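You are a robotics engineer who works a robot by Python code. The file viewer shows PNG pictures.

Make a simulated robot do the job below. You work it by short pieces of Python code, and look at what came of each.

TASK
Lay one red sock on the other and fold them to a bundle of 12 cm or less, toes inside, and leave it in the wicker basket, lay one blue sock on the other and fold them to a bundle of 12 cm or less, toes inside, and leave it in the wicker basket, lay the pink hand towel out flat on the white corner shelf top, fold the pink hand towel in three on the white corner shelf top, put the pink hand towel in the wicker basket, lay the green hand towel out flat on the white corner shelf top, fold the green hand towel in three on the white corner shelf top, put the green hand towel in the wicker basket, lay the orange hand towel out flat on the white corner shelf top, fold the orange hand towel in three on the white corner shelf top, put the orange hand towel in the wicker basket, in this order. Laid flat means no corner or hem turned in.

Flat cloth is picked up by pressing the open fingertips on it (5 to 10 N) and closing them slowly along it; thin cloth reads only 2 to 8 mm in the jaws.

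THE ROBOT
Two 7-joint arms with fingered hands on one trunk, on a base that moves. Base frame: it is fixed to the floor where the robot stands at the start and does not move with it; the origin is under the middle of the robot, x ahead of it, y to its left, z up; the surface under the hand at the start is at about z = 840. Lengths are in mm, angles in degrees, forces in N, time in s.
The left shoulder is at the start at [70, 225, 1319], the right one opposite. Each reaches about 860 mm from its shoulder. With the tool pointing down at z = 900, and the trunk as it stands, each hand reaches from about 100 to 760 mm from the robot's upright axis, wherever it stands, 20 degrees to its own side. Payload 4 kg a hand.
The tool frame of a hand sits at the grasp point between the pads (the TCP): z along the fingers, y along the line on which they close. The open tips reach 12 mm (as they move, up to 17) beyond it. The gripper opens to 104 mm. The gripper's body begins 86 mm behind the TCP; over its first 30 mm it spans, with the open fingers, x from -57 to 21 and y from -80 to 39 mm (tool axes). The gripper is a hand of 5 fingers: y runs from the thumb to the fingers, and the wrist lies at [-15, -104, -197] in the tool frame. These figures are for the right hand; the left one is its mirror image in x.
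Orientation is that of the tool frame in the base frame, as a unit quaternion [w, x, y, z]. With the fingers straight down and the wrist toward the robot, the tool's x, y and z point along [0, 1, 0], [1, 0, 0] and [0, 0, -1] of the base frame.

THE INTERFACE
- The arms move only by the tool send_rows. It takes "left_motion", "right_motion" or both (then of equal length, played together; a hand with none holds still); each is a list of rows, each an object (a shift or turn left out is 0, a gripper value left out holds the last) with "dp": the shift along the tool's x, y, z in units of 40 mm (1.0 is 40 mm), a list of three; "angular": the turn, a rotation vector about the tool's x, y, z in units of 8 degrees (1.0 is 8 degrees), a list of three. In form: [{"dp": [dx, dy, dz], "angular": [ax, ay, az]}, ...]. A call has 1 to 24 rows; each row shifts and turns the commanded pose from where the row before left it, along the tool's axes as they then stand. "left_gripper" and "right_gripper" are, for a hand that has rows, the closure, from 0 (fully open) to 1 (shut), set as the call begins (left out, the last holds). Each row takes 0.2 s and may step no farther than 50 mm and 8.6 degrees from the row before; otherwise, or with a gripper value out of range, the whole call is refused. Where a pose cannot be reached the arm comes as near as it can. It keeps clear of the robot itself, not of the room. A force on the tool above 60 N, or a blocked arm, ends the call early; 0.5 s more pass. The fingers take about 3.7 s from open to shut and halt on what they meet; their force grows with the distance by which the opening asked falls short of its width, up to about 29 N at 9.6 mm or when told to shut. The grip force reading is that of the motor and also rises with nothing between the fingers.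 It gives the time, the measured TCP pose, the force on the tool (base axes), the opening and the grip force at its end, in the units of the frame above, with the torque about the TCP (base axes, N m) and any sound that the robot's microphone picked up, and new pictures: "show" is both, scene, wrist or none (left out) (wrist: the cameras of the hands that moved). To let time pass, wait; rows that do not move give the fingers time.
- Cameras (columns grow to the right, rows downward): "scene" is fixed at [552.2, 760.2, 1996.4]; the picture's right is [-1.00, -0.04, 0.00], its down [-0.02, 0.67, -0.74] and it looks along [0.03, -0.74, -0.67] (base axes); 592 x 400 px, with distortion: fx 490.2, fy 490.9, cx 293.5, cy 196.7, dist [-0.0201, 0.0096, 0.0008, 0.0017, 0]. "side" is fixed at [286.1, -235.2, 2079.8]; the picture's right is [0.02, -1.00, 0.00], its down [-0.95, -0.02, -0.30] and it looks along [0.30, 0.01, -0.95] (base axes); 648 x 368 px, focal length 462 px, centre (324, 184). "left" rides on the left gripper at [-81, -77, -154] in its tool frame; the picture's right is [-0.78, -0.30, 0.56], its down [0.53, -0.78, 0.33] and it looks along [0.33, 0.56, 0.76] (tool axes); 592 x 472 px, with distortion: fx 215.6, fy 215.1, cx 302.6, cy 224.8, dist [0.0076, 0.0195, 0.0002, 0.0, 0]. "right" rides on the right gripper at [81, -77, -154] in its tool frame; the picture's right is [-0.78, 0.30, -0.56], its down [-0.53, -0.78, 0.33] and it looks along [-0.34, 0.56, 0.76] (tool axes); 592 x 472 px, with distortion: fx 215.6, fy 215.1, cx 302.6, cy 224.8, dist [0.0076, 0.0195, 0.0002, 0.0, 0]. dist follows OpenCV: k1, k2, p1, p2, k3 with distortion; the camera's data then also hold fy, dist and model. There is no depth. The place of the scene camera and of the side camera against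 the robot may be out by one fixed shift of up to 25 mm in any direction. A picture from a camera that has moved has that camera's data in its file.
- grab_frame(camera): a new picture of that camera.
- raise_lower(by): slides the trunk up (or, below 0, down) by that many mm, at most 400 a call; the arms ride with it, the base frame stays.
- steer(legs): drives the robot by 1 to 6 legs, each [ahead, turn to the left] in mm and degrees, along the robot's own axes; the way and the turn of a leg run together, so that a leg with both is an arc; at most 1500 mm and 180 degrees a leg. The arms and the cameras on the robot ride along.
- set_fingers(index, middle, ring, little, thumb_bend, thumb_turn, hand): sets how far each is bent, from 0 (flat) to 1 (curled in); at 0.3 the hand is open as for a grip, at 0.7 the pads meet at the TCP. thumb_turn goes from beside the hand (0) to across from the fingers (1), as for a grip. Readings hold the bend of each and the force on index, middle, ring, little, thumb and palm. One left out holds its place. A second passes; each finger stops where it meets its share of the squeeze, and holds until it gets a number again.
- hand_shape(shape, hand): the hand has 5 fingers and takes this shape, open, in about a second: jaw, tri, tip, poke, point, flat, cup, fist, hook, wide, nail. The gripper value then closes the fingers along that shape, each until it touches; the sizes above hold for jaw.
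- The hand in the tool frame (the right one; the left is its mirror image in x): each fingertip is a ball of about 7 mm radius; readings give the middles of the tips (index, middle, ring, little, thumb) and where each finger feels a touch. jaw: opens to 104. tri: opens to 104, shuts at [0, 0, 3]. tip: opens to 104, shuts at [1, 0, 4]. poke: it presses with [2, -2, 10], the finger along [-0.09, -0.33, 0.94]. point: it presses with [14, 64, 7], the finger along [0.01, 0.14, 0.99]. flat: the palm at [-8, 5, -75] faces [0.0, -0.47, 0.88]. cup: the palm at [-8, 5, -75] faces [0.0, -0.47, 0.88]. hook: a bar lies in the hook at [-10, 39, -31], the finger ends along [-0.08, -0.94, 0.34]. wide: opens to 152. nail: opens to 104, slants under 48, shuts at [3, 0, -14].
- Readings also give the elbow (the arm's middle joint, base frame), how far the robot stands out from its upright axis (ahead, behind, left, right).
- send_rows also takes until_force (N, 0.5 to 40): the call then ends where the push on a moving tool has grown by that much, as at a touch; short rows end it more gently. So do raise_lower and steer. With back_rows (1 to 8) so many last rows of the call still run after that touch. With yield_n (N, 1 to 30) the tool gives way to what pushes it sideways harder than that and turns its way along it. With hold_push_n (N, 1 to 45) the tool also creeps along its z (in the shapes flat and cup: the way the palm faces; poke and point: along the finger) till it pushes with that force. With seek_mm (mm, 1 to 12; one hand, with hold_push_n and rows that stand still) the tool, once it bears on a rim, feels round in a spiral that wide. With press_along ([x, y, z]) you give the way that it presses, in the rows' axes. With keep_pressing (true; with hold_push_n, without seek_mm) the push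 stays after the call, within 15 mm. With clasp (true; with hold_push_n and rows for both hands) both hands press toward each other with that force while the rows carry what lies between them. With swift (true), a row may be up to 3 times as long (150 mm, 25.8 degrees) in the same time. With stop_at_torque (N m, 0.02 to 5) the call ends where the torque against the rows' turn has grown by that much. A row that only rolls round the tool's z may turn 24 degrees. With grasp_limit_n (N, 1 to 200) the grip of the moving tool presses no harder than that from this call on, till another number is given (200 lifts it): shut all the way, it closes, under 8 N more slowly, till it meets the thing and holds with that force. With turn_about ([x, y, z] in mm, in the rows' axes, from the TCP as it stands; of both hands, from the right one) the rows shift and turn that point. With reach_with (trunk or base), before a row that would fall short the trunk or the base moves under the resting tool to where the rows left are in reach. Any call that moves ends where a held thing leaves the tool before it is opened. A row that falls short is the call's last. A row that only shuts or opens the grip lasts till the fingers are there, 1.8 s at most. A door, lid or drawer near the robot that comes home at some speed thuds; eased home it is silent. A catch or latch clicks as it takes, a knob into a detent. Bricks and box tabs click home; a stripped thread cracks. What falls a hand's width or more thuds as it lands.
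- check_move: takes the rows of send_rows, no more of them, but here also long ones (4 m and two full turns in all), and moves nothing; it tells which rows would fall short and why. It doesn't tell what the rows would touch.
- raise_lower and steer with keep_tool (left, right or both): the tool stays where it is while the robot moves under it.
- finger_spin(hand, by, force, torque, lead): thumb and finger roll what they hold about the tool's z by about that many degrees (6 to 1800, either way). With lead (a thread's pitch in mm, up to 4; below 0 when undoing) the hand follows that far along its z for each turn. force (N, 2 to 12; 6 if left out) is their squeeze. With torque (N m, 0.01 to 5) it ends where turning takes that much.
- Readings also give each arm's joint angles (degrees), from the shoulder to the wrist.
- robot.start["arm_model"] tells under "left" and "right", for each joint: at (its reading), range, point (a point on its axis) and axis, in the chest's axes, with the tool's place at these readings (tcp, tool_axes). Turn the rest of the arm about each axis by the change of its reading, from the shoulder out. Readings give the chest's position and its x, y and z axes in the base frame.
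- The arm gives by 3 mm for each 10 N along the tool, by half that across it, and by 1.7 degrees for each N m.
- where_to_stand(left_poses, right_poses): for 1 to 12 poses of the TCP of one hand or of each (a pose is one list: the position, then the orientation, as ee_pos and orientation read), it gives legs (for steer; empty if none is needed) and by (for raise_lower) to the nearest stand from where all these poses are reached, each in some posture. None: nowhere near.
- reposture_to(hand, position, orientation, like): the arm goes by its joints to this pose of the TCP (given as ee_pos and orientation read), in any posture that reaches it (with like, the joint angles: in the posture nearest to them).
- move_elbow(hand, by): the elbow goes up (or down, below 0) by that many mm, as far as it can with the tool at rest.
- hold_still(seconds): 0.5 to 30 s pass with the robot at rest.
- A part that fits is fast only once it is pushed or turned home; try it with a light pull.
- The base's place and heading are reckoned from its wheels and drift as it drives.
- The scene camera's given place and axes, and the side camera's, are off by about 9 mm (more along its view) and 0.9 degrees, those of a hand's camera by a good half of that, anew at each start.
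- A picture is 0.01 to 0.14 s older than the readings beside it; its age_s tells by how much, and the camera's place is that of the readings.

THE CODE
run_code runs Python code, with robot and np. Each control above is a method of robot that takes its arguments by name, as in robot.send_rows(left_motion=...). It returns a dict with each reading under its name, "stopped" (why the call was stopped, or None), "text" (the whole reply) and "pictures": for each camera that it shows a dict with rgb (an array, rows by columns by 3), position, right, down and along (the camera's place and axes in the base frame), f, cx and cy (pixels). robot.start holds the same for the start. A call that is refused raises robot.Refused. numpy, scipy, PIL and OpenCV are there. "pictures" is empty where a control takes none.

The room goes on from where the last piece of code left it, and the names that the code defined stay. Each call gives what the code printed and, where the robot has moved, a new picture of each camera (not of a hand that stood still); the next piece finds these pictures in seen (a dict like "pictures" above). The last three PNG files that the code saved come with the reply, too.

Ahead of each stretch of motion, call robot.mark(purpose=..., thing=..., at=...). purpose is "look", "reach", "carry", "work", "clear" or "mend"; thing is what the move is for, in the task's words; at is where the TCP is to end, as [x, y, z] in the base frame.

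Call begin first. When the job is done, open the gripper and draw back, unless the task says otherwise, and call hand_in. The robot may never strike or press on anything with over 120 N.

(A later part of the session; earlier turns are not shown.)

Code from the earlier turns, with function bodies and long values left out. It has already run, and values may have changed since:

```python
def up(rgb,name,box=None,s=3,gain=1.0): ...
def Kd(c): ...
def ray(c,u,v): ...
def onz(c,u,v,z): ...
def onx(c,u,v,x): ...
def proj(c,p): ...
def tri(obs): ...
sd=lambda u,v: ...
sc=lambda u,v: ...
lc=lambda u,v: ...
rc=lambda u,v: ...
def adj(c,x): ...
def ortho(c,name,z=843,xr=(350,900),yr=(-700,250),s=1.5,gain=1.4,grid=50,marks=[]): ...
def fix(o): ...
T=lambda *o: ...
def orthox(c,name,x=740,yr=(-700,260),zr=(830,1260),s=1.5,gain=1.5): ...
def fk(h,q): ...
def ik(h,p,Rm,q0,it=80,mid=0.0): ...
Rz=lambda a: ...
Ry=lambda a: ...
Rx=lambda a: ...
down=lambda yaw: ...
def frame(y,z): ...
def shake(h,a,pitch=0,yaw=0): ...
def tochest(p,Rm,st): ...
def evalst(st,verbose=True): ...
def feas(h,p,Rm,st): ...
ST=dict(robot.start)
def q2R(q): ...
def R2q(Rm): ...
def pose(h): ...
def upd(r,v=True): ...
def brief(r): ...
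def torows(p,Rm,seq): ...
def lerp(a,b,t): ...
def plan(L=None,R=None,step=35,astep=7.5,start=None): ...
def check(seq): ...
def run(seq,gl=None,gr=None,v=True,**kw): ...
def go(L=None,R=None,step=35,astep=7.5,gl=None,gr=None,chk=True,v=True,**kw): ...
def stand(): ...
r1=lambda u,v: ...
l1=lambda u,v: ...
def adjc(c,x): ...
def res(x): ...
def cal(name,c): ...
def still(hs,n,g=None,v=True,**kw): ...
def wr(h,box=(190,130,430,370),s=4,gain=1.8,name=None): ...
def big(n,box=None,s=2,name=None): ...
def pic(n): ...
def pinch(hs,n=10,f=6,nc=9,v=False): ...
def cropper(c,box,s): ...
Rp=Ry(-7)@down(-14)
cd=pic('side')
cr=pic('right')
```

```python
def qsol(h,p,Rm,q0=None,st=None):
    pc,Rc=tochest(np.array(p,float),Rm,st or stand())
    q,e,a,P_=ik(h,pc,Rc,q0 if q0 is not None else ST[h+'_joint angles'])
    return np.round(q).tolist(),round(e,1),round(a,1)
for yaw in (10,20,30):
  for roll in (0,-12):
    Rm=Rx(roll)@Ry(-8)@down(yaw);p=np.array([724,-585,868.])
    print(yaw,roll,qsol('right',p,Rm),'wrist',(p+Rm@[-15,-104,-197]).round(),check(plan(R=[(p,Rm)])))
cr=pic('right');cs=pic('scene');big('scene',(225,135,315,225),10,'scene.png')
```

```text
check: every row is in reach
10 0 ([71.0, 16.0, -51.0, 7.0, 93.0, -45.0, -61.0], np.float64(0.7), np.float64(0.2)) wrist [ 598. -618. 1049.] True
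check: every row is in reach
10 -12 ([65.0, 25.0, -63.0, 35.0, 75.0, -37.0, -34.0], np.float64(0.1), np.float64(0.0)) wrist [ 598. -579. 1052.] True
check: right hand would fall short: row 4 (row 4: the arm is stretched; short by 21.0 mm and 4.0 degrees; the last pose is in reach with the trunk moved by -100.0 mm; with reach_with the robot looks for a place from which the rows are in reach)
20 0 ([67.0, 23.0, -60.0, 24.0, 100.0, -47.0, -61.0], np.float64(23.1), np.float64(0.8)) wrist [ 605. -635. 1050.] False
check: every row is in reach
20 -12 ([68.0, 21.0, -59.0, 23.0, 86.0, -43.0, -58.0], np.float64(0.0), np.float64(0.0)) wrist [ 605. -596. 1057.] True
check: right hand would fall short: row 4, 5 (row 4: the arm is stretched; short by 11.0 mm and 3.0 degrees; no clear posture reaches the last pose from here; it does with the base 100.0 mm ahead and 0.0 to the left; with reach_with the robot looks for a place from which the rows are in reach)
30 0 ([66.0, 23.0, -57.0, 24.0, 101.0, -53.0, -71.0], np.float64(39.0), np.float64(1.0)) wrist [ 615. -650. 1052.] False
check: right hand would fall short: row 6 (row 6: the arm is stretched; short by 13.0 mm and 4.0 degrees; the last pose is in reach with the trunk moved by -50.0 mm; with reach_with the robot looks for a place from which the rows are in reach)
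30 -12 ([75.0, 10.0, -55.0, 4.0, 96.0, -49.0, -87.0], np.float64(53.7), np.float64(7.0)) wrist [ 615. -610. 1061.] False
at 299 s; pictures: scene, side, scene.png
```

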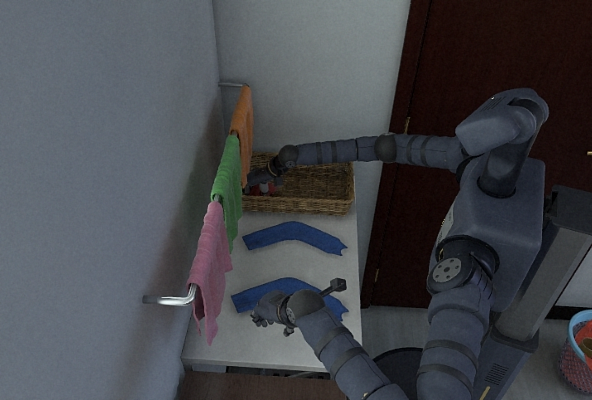

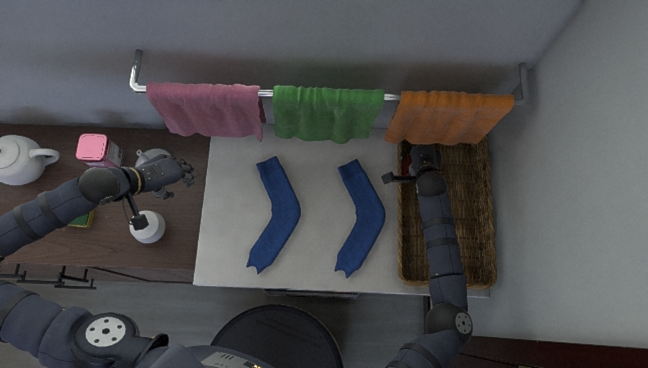

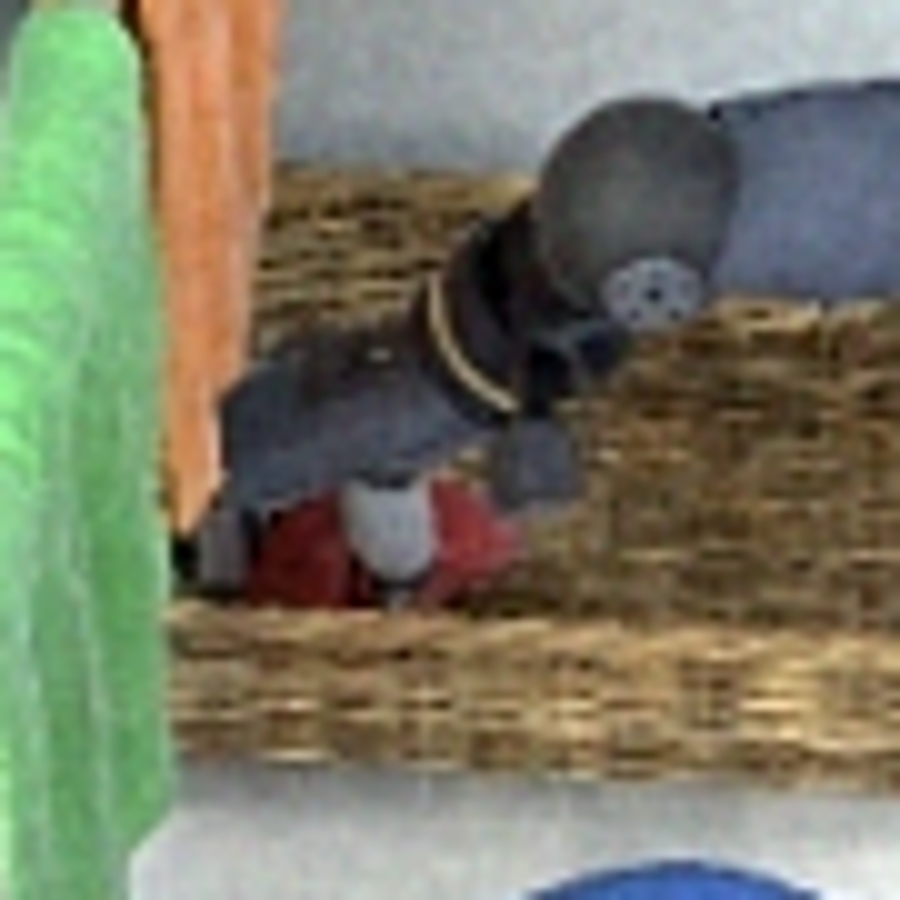

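```python
robot.mark(purpose='mend',thing='red sock bundle',at=[720,-538,864])
Rq=Rx(-4)@Ry(-5)@down(14)
print(qsol('right',(720,-538,865),Rq))
r=go(R=[((718,-480,868),None),((720,-530,868),Rq),((720,-538,866),Rq)],step=10,astep=4,v=False)
r=still(['right'],7,0.03)
wr('right',(170,150,400,380),4);big('scene',(225,135,315,225),10,'scene.png');big('side',(385,130,495,200),9,'side.png')
```

```text
([65.0, 24.0, -61.0, 36.0, 81.0, -44.0, -36.0], np.float64(0.1), np.float64(0.0))
check: every row is in reach
t 303.8 stopped: None | base [90.2, -46.1, -19.6] chest z 1229.5
  left [ 590.4  120.3 1030.2] z [-0.0, 0.0, -1.0] y [0.65, -0.76, -0.0] F [-0.3, -0.7, -2.0] gap 31.8 gF 0.1 ff [0.0, 0.0, 0.1, 0.1, 0.0, 0.0]
     q [46.7, 94.2, -48.7, 129.9, 85.9, -50.1, 8.5] elb [346.0, 456.0, 1245.0]
  right [ 719.9 -538.5  864.2] z [0.09, -0.07, -0.99] y [0.97, 0.25, 0.07] F [-1.6, -1.7, -1.5] gap 97.9 gF 0.0 ff [0.0, 0.1, 0.0, 0.0, 0.0, 0.0]
     q [64.2, 23.8, -57.8, 35.9, 78.7, -45.0, -37.1] elb [310.0, -484.0, 1105.0]
   ["right joints allow a turn about the tool's z of: [100.0, -10.0]"]
at 304 s; pictures: scene, right, side, right.png, scene.png, side.png
```

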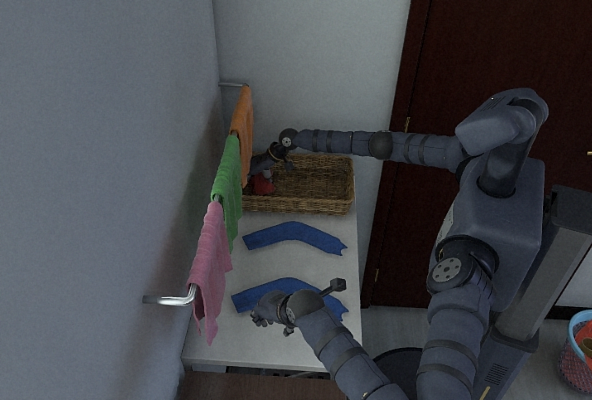

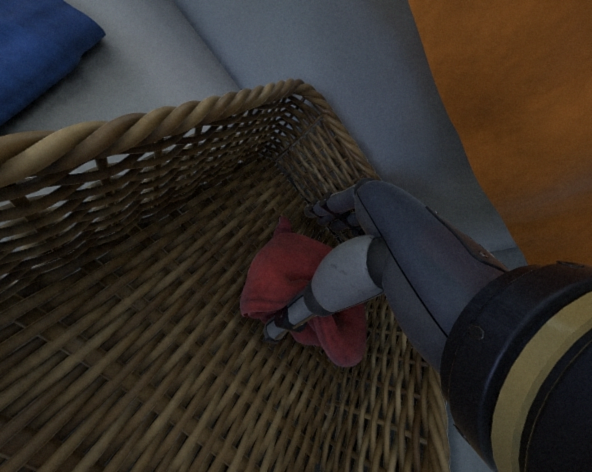

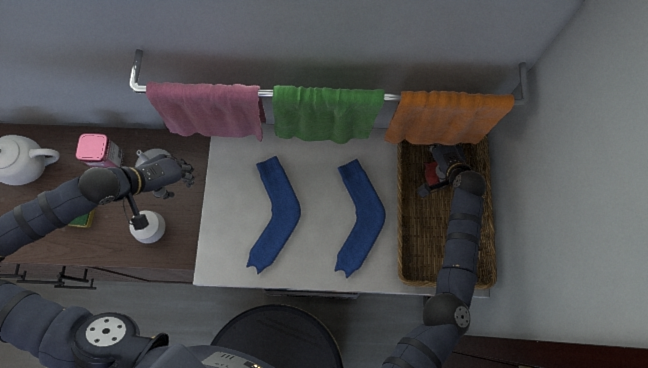

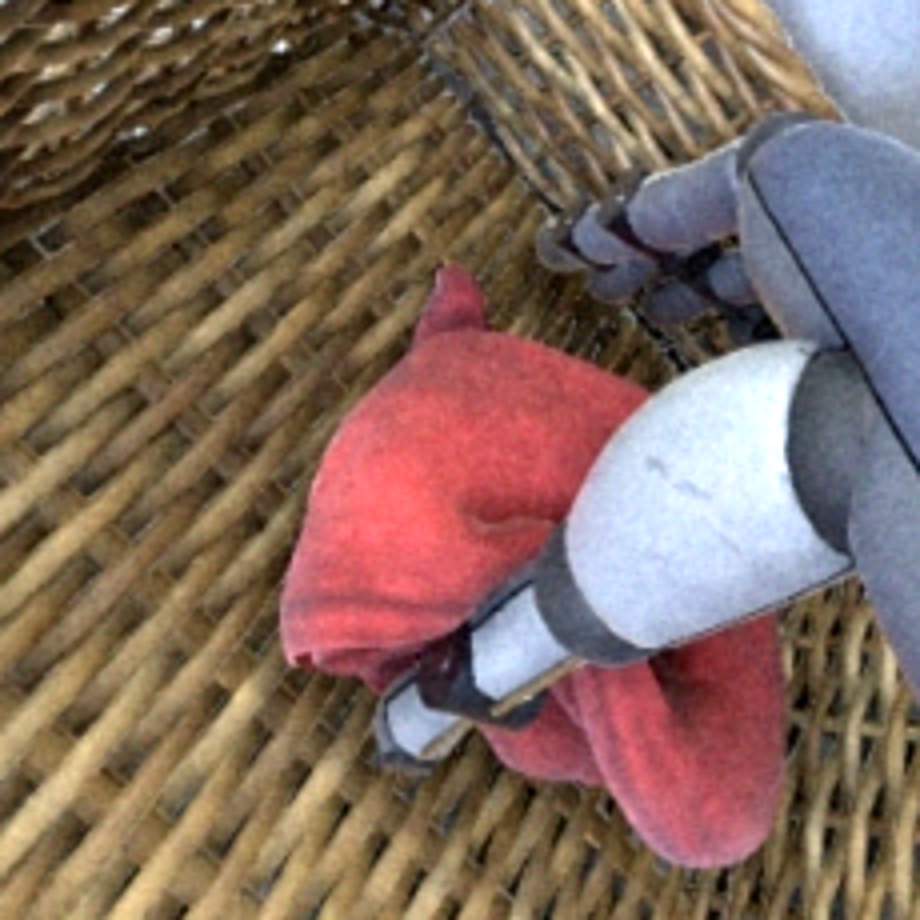

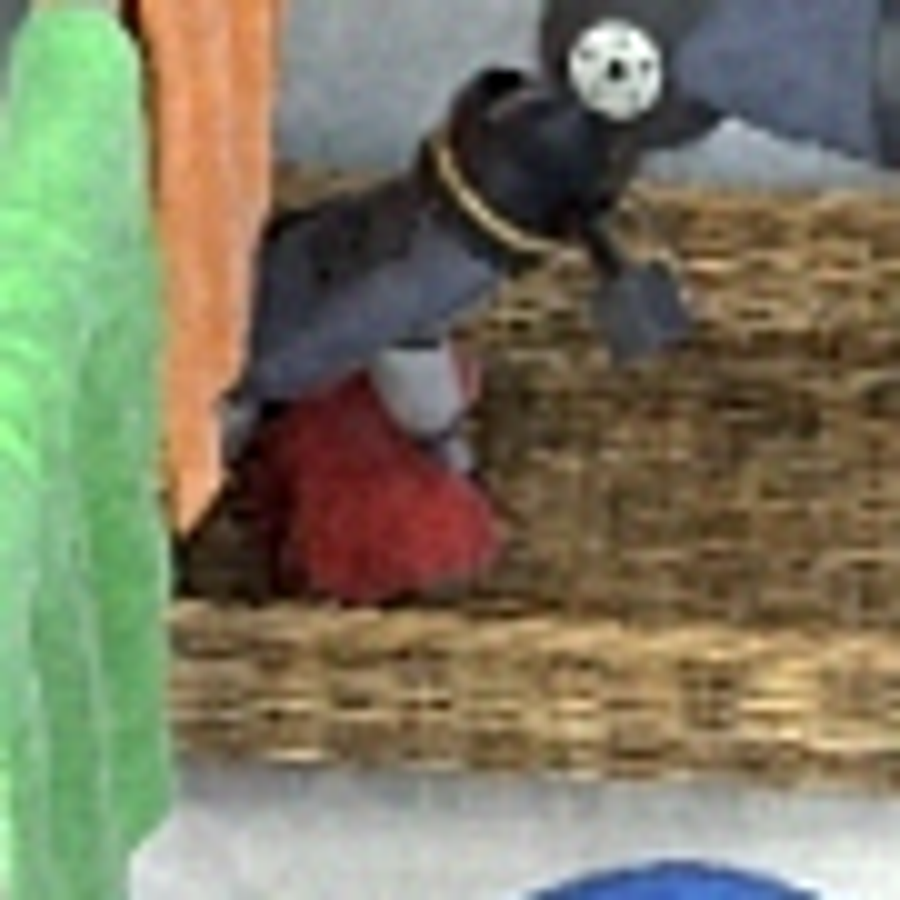

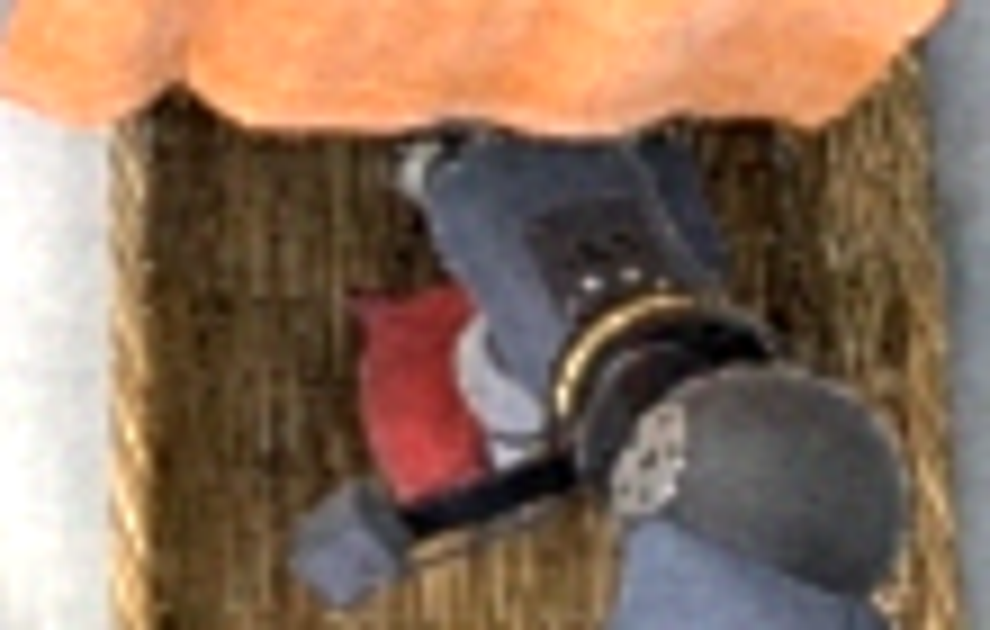

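```python
robot.mark(purpose='clear',thing='red sock bundle',at=[640,-470,960])
r=go(R=[((698,-544,868),Rx(-4)@Ry(-8)@down(14)),((685,-544,895),Rx(-4)@Ry(-16)@down(12)),((665,-525,935),Ry(-16)@down(5)),((620,-470,965),Ry(-8)@down(-15))],step=[8,12,20,30],astep=6)
cd=pic('side');cr=pic('right');cs=pic('scene')
ortho(cd,'o1.png',z=870,xr=(600,800),yr=(-660,-440),s=4.5,gain=2.2,grid=20)
ortho(cr,'o2.png',z=870,xr=(600,800),yr=(-660,-440),s=4.5,gain=3,grid=20)
big('scene',(225,135,315,225),10,'scene.png')
```

```text
check: every row is in reach
t 306.8 stopped: None | base [90.2, -46.1, -19.6] chest z 1230.3
  left [ 590.2  120.5 1030.2] z [-0.0, 0.0, -1.0] y [0.65, -0.76, -0.0] F [0.0, 0.6, -0.7] gap 31.8 gF 0.1 ff [0.0, 0.0, 0.0, 0.0, 0.0, 0.0]
     q [46.6, 94.1, -48.8, 129.9, 85.8, -50.0, 8.5] elb [346.0, 456.0, 1246.0]
  right [ 619.8 -470.6  966.1] z [0.14, -0.0, -0.99] y [0.95, -0.27, 0.14] F [-0.6, -3.2, 1.2] gap 97.9 gF 0.1 ff [0.1, 0.0, 0.0, 0.1, 0.0, 0.1]
     q [53.4, 45.4, -53.5, 97.8, 39.2, -64.7, 42.3] elb [199.0, -557.0, 1095.0]
   ["right joints allow a turn about the tool's z of: [160.0, -130.0]"]
at 307 s; pictures: scene, right, side, o1.png, o2.png, scene.png
```

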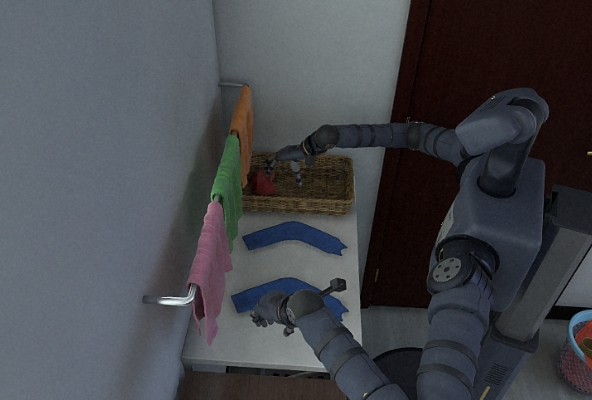

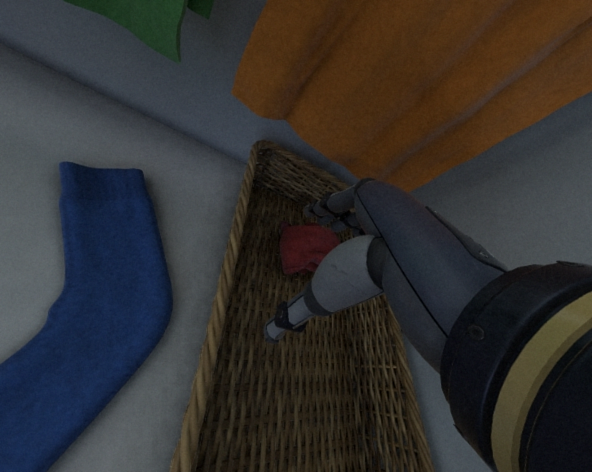

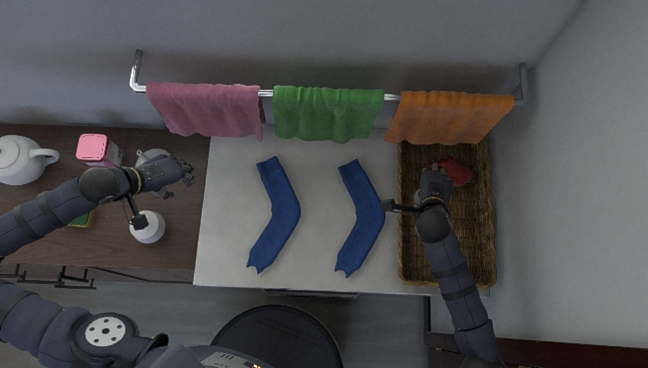

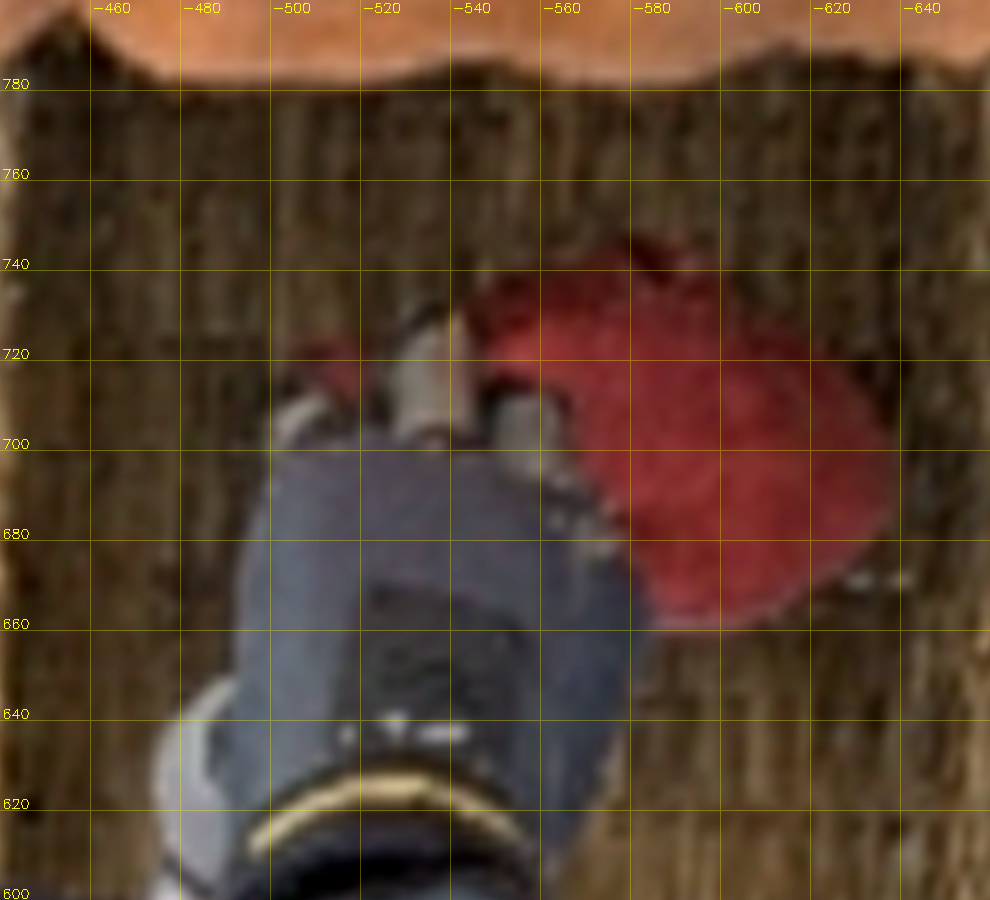

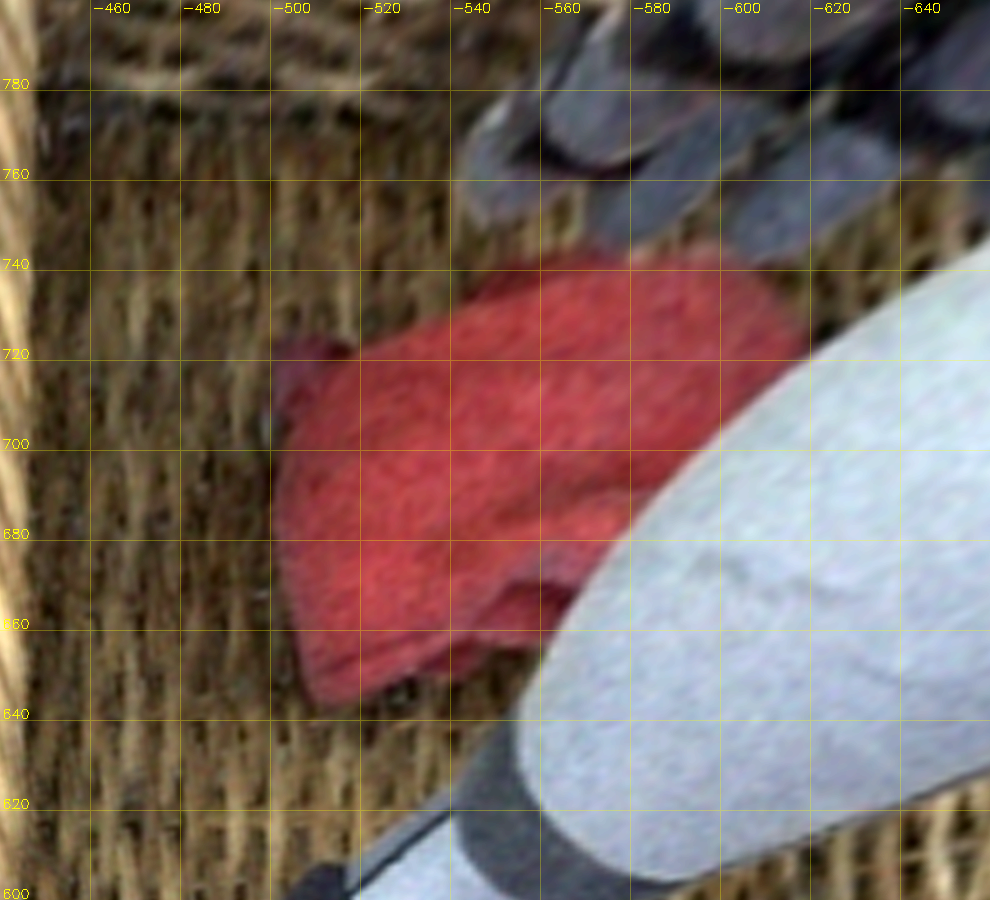

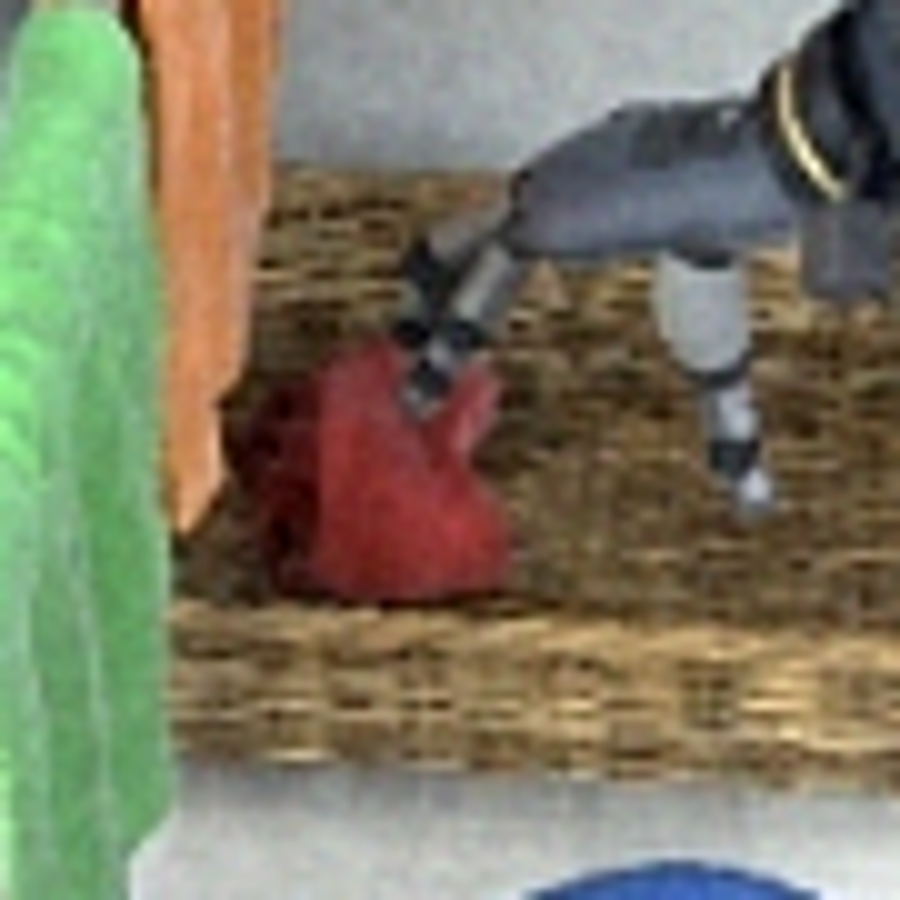

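```python
for yaw in (-65,-80,-90):
  for lean in (-20,-30):
    Rm=Ry(lean)@Rx(6)@down(yaw)
    for p in ([700,-490,866.],[710,-560,866.]):
        p=np.array(p)
        print(yaw,lean,qsol('right',p,Rm),'wrist',(p+Rm@[-15,-104,-197]).round(),'cam',(p+Rm@[81,-77,-154]).round(),'mcp',(p+Rm@[5,-45,-55]).round())
Rm=Ry(-25)@Rx(6)@down(-82);p=np.array([700,-490,866.])
for t in [[6,7,4],[-11,7,4],[-27,8,0],[-42,10,-12],[0,-8,3]]: print((p+Rm@t).round())
check(plan(R=[((680,-490,925),Rm),(p,Rm),((710,-560,866),Rm)]))
wr('right',(240,180,380,320),7)
```

```text
-65 -20 ([48.0, 23.0, -48.0, 69.0, 10.0, -67.0, 88.0], np.float64(0.0), np.float64(0.0)) wrist [ 576. -423. 1039.] cam [ 682. -403. 1034.] mcp [ 666. -453.  917.]
-65 -20 ([52.0, 24.0, -46.0, 58.0, 15.0, -58.0, 81.0], np.float64(0.0), np.float64(0.0)) wrist [ 586. -493. 1039.] cam [ 692. -473. 1034.] mcp [ 676. -523.  917.]
-65 -30 ([41.0, 24.0, -45.0, 75.0, 2.0, -60.0, 95.0], np.float64(0.1), np.float64(0.0)) wrist [ 548. -423. 1015.] cam [ 653. -403. 1028.] mcp [ 658. -453.  910.]
-65 -30 ([45.0, 26.0, -42.0, 64.0, 8.0, -50.0, 88.0], np.float64(0.0), np.float64(0.0)) wrist [ 558. -493. 1015.] cam [ 663. -473. 1028.] mcp [ 668. -523.  910.]
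-80 -20 ([50.0, 18.0, -47.0, 64.0, 9.0, -76.0, 98.0], np.float64(0.0), np.float64(0.0)) wrist [ 599. -411. 1049.] cam [ 707. -417. 1041.] mcp [ 677. -451.  921.]
-80 -20 ([55.0, 20.0, -45.0, 52.0, 13.0, -67.0, 92.0], np.float64(0.0), np.float64(0.0)) wrist [ 609. -481. 1049.] cam [ 717. -487. 1041.] mcp [ 687. -521.  921.]
-80 -30 ([44.0, 20.0, -43.0, 71.0, 2.0, -69.0, 105.0], np.float64(0.0), np.float64(0.0)) wrist [ 568. -411. 1028.] cam [ 676. -417. 1040.] mcp [ 668. -451.  916.]
-80 -30 ([48.0, 23.0, -41.0, 61.0, 7.0, -60.0, 98.0], np.float64(0.0), np.float64(0.0)) wrist [ 578. -481. 1028.] cam [ 686. -487. 1040.] mcp [ 678. -521.  916.]
-90 -20 ([52.0, 15.0, -45.0, 59.0, 8.0, -81.0, 105.0], np.float64(0.0), np.float64(0.0)) wrist [ 615. -407. 1055.] cam [ 721. -430. 1045.] mcp [ 684. -451.  924.]
-90 -20 ([57.0, 16.0, -44.0, 46.0, 12.0, -72.0, 98.0], np.float64(0.1), np.float64(0.0)) wrist [ 625. -477. 1055.] cam [ 731. -500. 1045.] mcp [ 694. -521.  924.]
-90 -30 ([46.0, 18.0, -42.0, 68.0, 3.0, -75.0, 111.0], np.float64(0.0), np.float64(0.0)) wrist [ 584. -407. 1038.] cam [ 690. -430. 1046.] mcp [ 675. -451.  920.]
-90 -30 ([50.0, 20.0, -40.0, 57.0, 8.0, -66.0, 105.0], np.float64(0.0), np.float64(0.0)) wrist [ 594. -477. 1038.] cam [ 700. -500. 1046.] mcp [ 685. -521.  920.]
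[ 708. -496.  865.]
[ 693. -498.  857.]
[ 677. -502.  854.]
[ 659. -507.  858.]
[ 700. -482.  864.]
check: every row is in reach
at 307 s; pictures: scene, side, right.png
```

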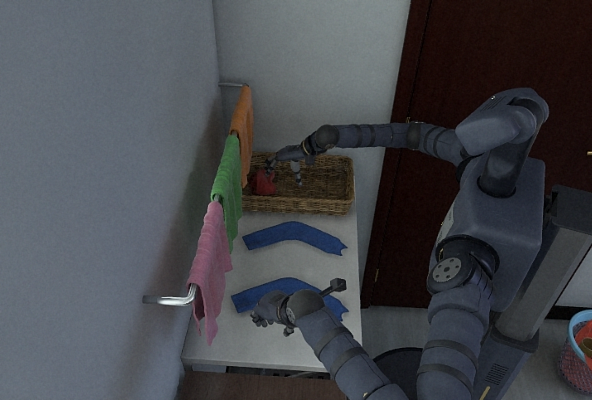

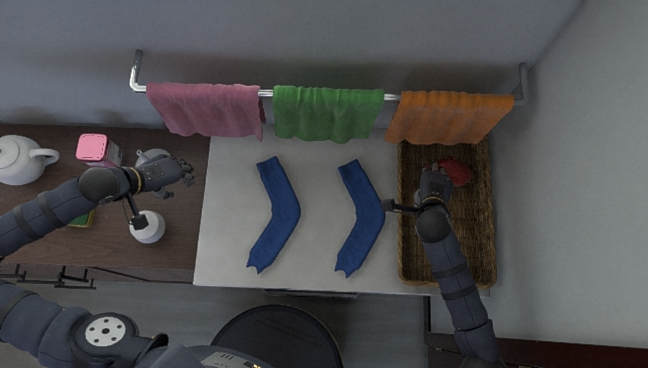

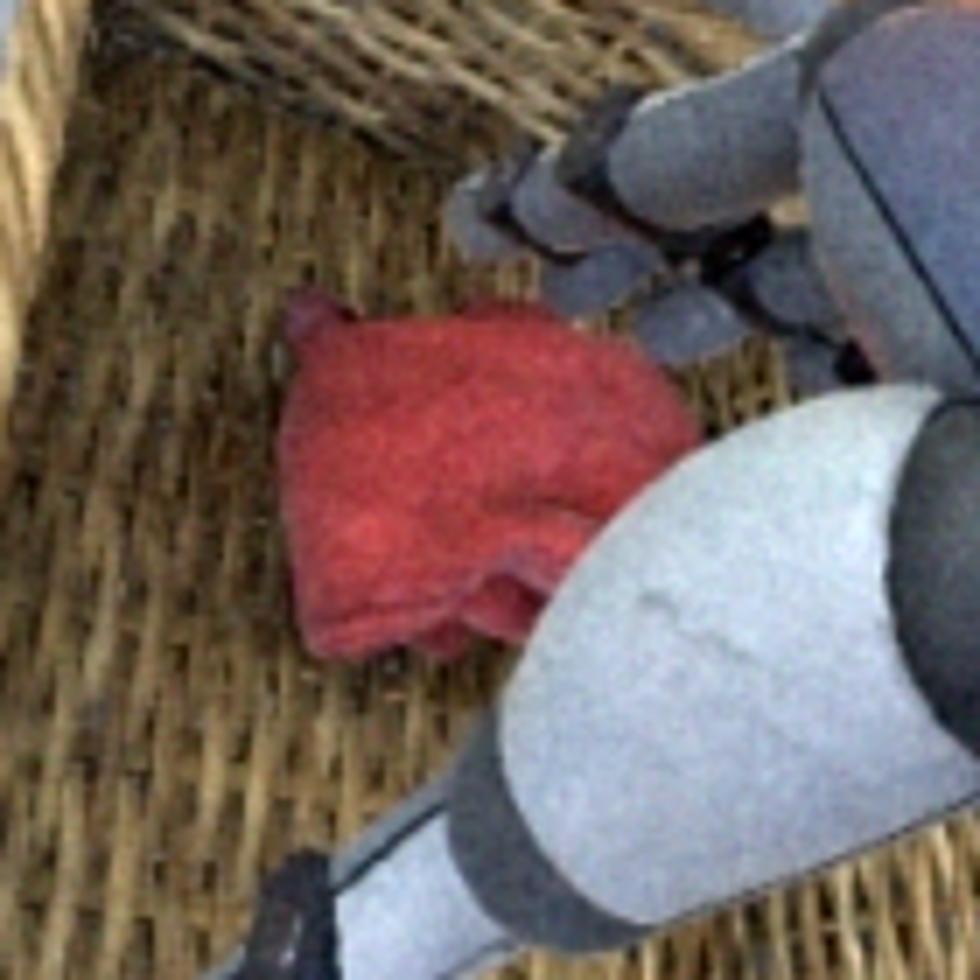

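```python
robot.mark(purpose='mend',thing='red sock bundle',at=[708,-555,869])
Rm=Ry(-24)@Rx(8)@down(-82)
r=go(R=[((680,-490,930),Rm),((700,-488,895),Rm)],step=[25,15],astep=6,gr=.86,v=False)
r=go(R=[((704,-488,870),Rm)],step=8,until_force=6)
wr('right',(170,150,400,380),4,name='r0.png')
if not r['stopped']:
    r=go(R=[((708,-548,870),Rm)],step=7)
wr('right',(170,150,400,380),4);big('side',(405,130,495,200),10,'side.png')
```

```text
check: every row is in reach
check: every row is in reach
t 311.8 stopped: None | base [90.2, -46.1, -19.6] chest z 1230.2
  left [ 590.1  120.7 1030.3] z [-0.0, 0.0, -1.0] y [0.65, -0.76, -0.0] F [0.3, 0.7, -0.2] gap 31.8 gF 0.1 ff [0.0, 0.1, 0.0, 0.1, 0.0, 0.0]
     q [46.6, 94.2, -48.8, 129.9, 85.8, -50.0, 8.5] elb [346.0, 456.0, 1246.0]
  right [ 704.6 -487.3  871.7] z [0.41, 0.13, -0.9] y [0.18, -0.98, -0.06] F [-1.8, -2.8, 2.5] gap 13.1 gF 0.0 ff [0.0, 0.0, 0.1, 0.1, 0.1, 0.0]
     q [50.0, 20.3, -47.8, 66.6, 10.8, -74.2, 102.8] elb [284.9, -457.0, 1038.0]
   ["right joints allow a turn about the tool's z of: [60.0, -80.0]"]
check: every row is in reach
t 314.0 stopped: None | base [90.2, -46.1, -19.6] chest z 1230.1
  left [ 589.7  121.  1030.4] z [0.0, 0.0, -1.0] y [0.65, -0.76, 0.0] F [0.3, 0.8, -0.2] gap 31.8 gF 0.0 ff [0.0, 0.1, 0.0, 0.0, 0.1, 0.1]
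     q [46.6, 94.2, -48.8, 129.9, 85.8, -50.0, 8.5] elb [346.0, 456.0, 1246.0]
  right [ 708.3 -547.7  871.5] z [0.41, 0.14, -0.9] y [0.18, -0.98, -0.07] F [-0.2, 1.0, 3.0] gap 13.4 gF 0.1 ff [0.0, 0.0, 0.1, 0.0, 0.0, 0.1]
     q [52.1, 22.4, -45.0, 58.6, 14.1, -66.7, 96.4] elb [285.0, -470.0, 1051.0]
   ["right joints allow a turn about the tool's z of: [40.0, -60.0]"]
at 314 s; pictures: scene, right, side, r0.png, right.png, side.png
```

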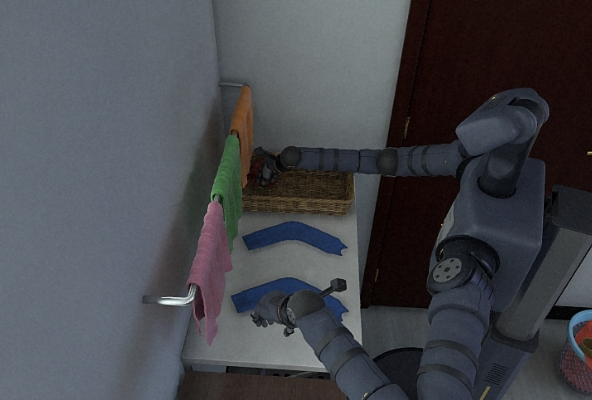

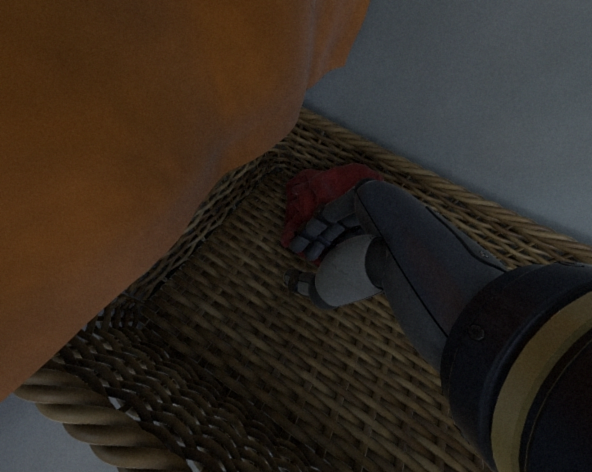

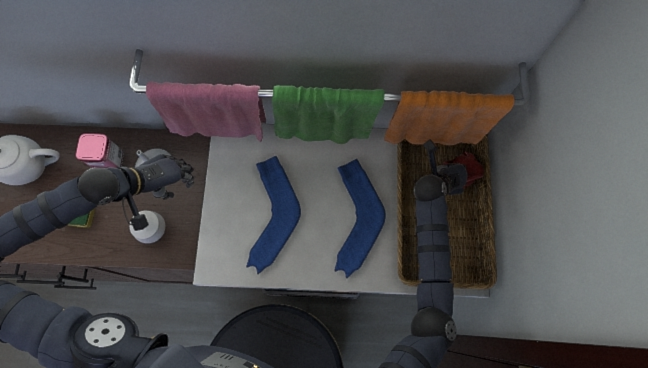

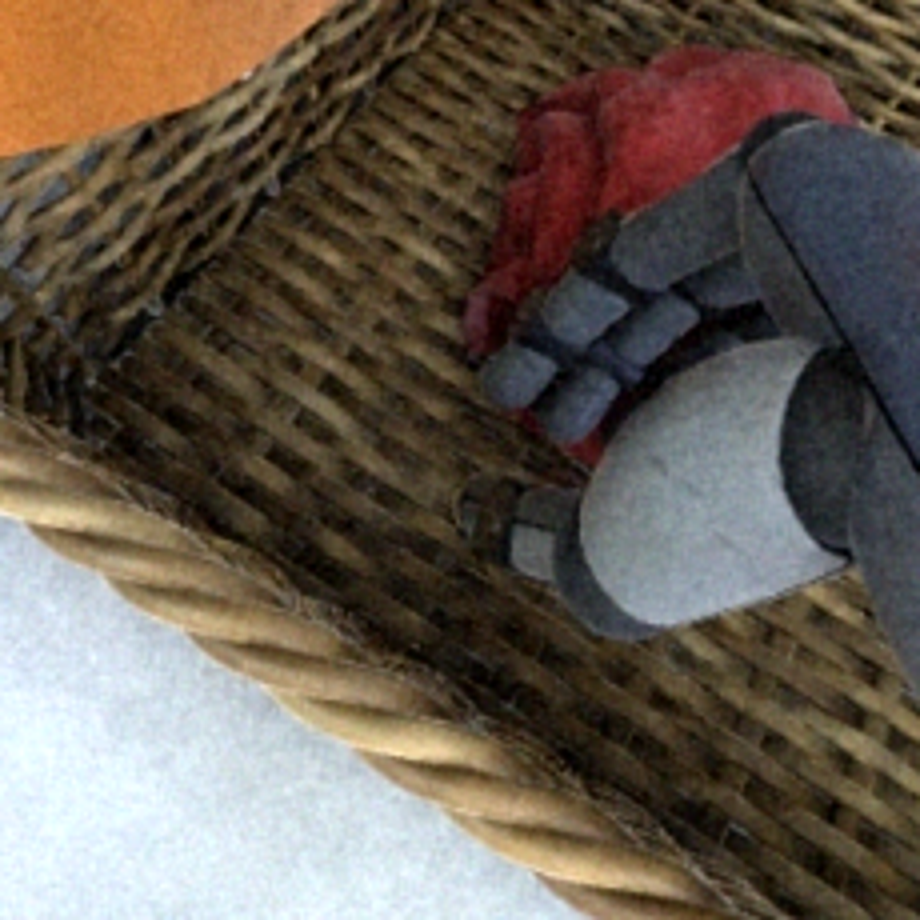

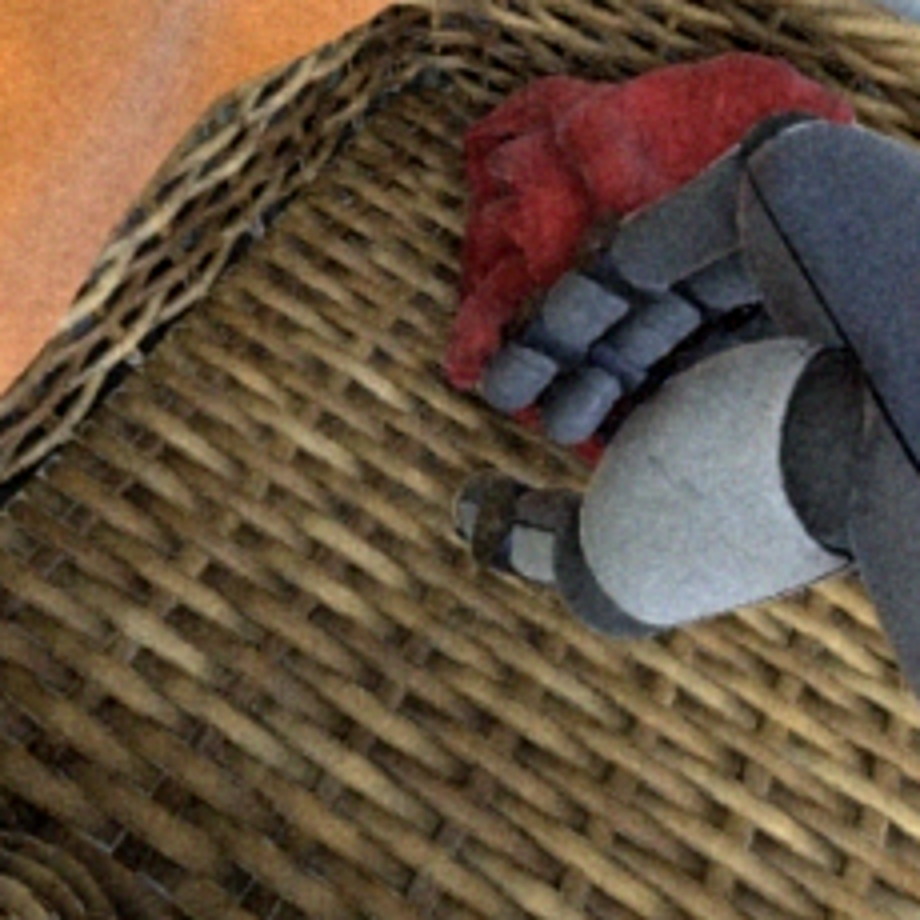

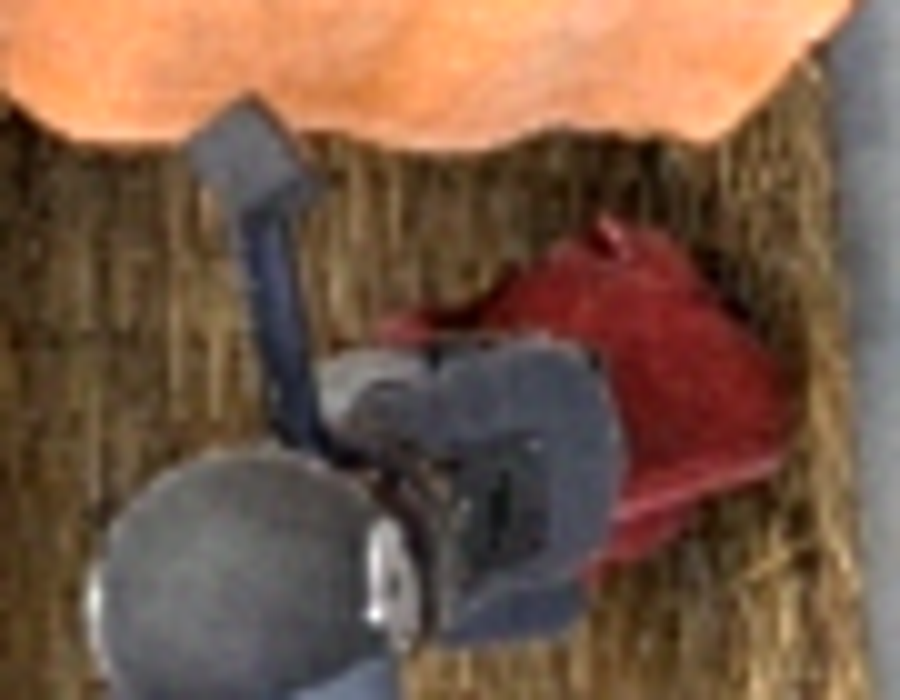

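```python
robot.mark(purpose='mend',thing='red socks',at=[680,-510,925])
r=go(R=[((700,-512,880),Rm),((680,-505,930),Ry(-20)@Rx(4)@down(-82))],step=[12,16],gr=.58)
cd=pic('side');cr=pic('right');cs=pic('scene')
ortho(cd,'o1.png',z=870,xr=(600,800),yr=(-680,-460),s=4.5,gain=2.2,grid=20)
ortho(cr,'o2.png',z=870,xr=(600,800),yr=(-680,-460),s=4.5,gain=3,grid=20)
big('scene',(225,135,315,225),10,'scene.png')
```

```text
check: every row is in reach
t 316.6 stopped: None | base [90.2, -46.1, -19.6] chest z 1231.1
  left [ 590.2  120.2 1030.3] z [-0.0, 0.0, -1.0] y [0.65, -0.76, -0.0] F [0.8, 0.7, 0.4] gap 31.8 gF 0.1 ff [0.0, 0.1, 0.0, 0.1, 0.1, 0.0]
     q [46.6, 94.1, -48.9, 129.9, 85.7, -49.8, 8.5] elb [346.0, 456.0, 1247.0]
  right [ 679.7 -505.5  926.7] z [0.34, 0.07, -0.94] y [0.15, -0.99, -0.02] F [-2.2, -2.1, -1.4] gap 43.0 gF 0.1 ff [0.0, 0.1, 0.1, 0.1, 0.0, 0.0]
     q [53.0, 23.9, -46.9, 74.7, 12.5, -86.5, 99.1] elb [282.0, -477.0, 1057.0]
   ["right joints allow a turn about the tool's z of: [70.0, -80.0]"]
at 317 s; pictures: scene, right, side, o1.png, o2.png, scene.png
```

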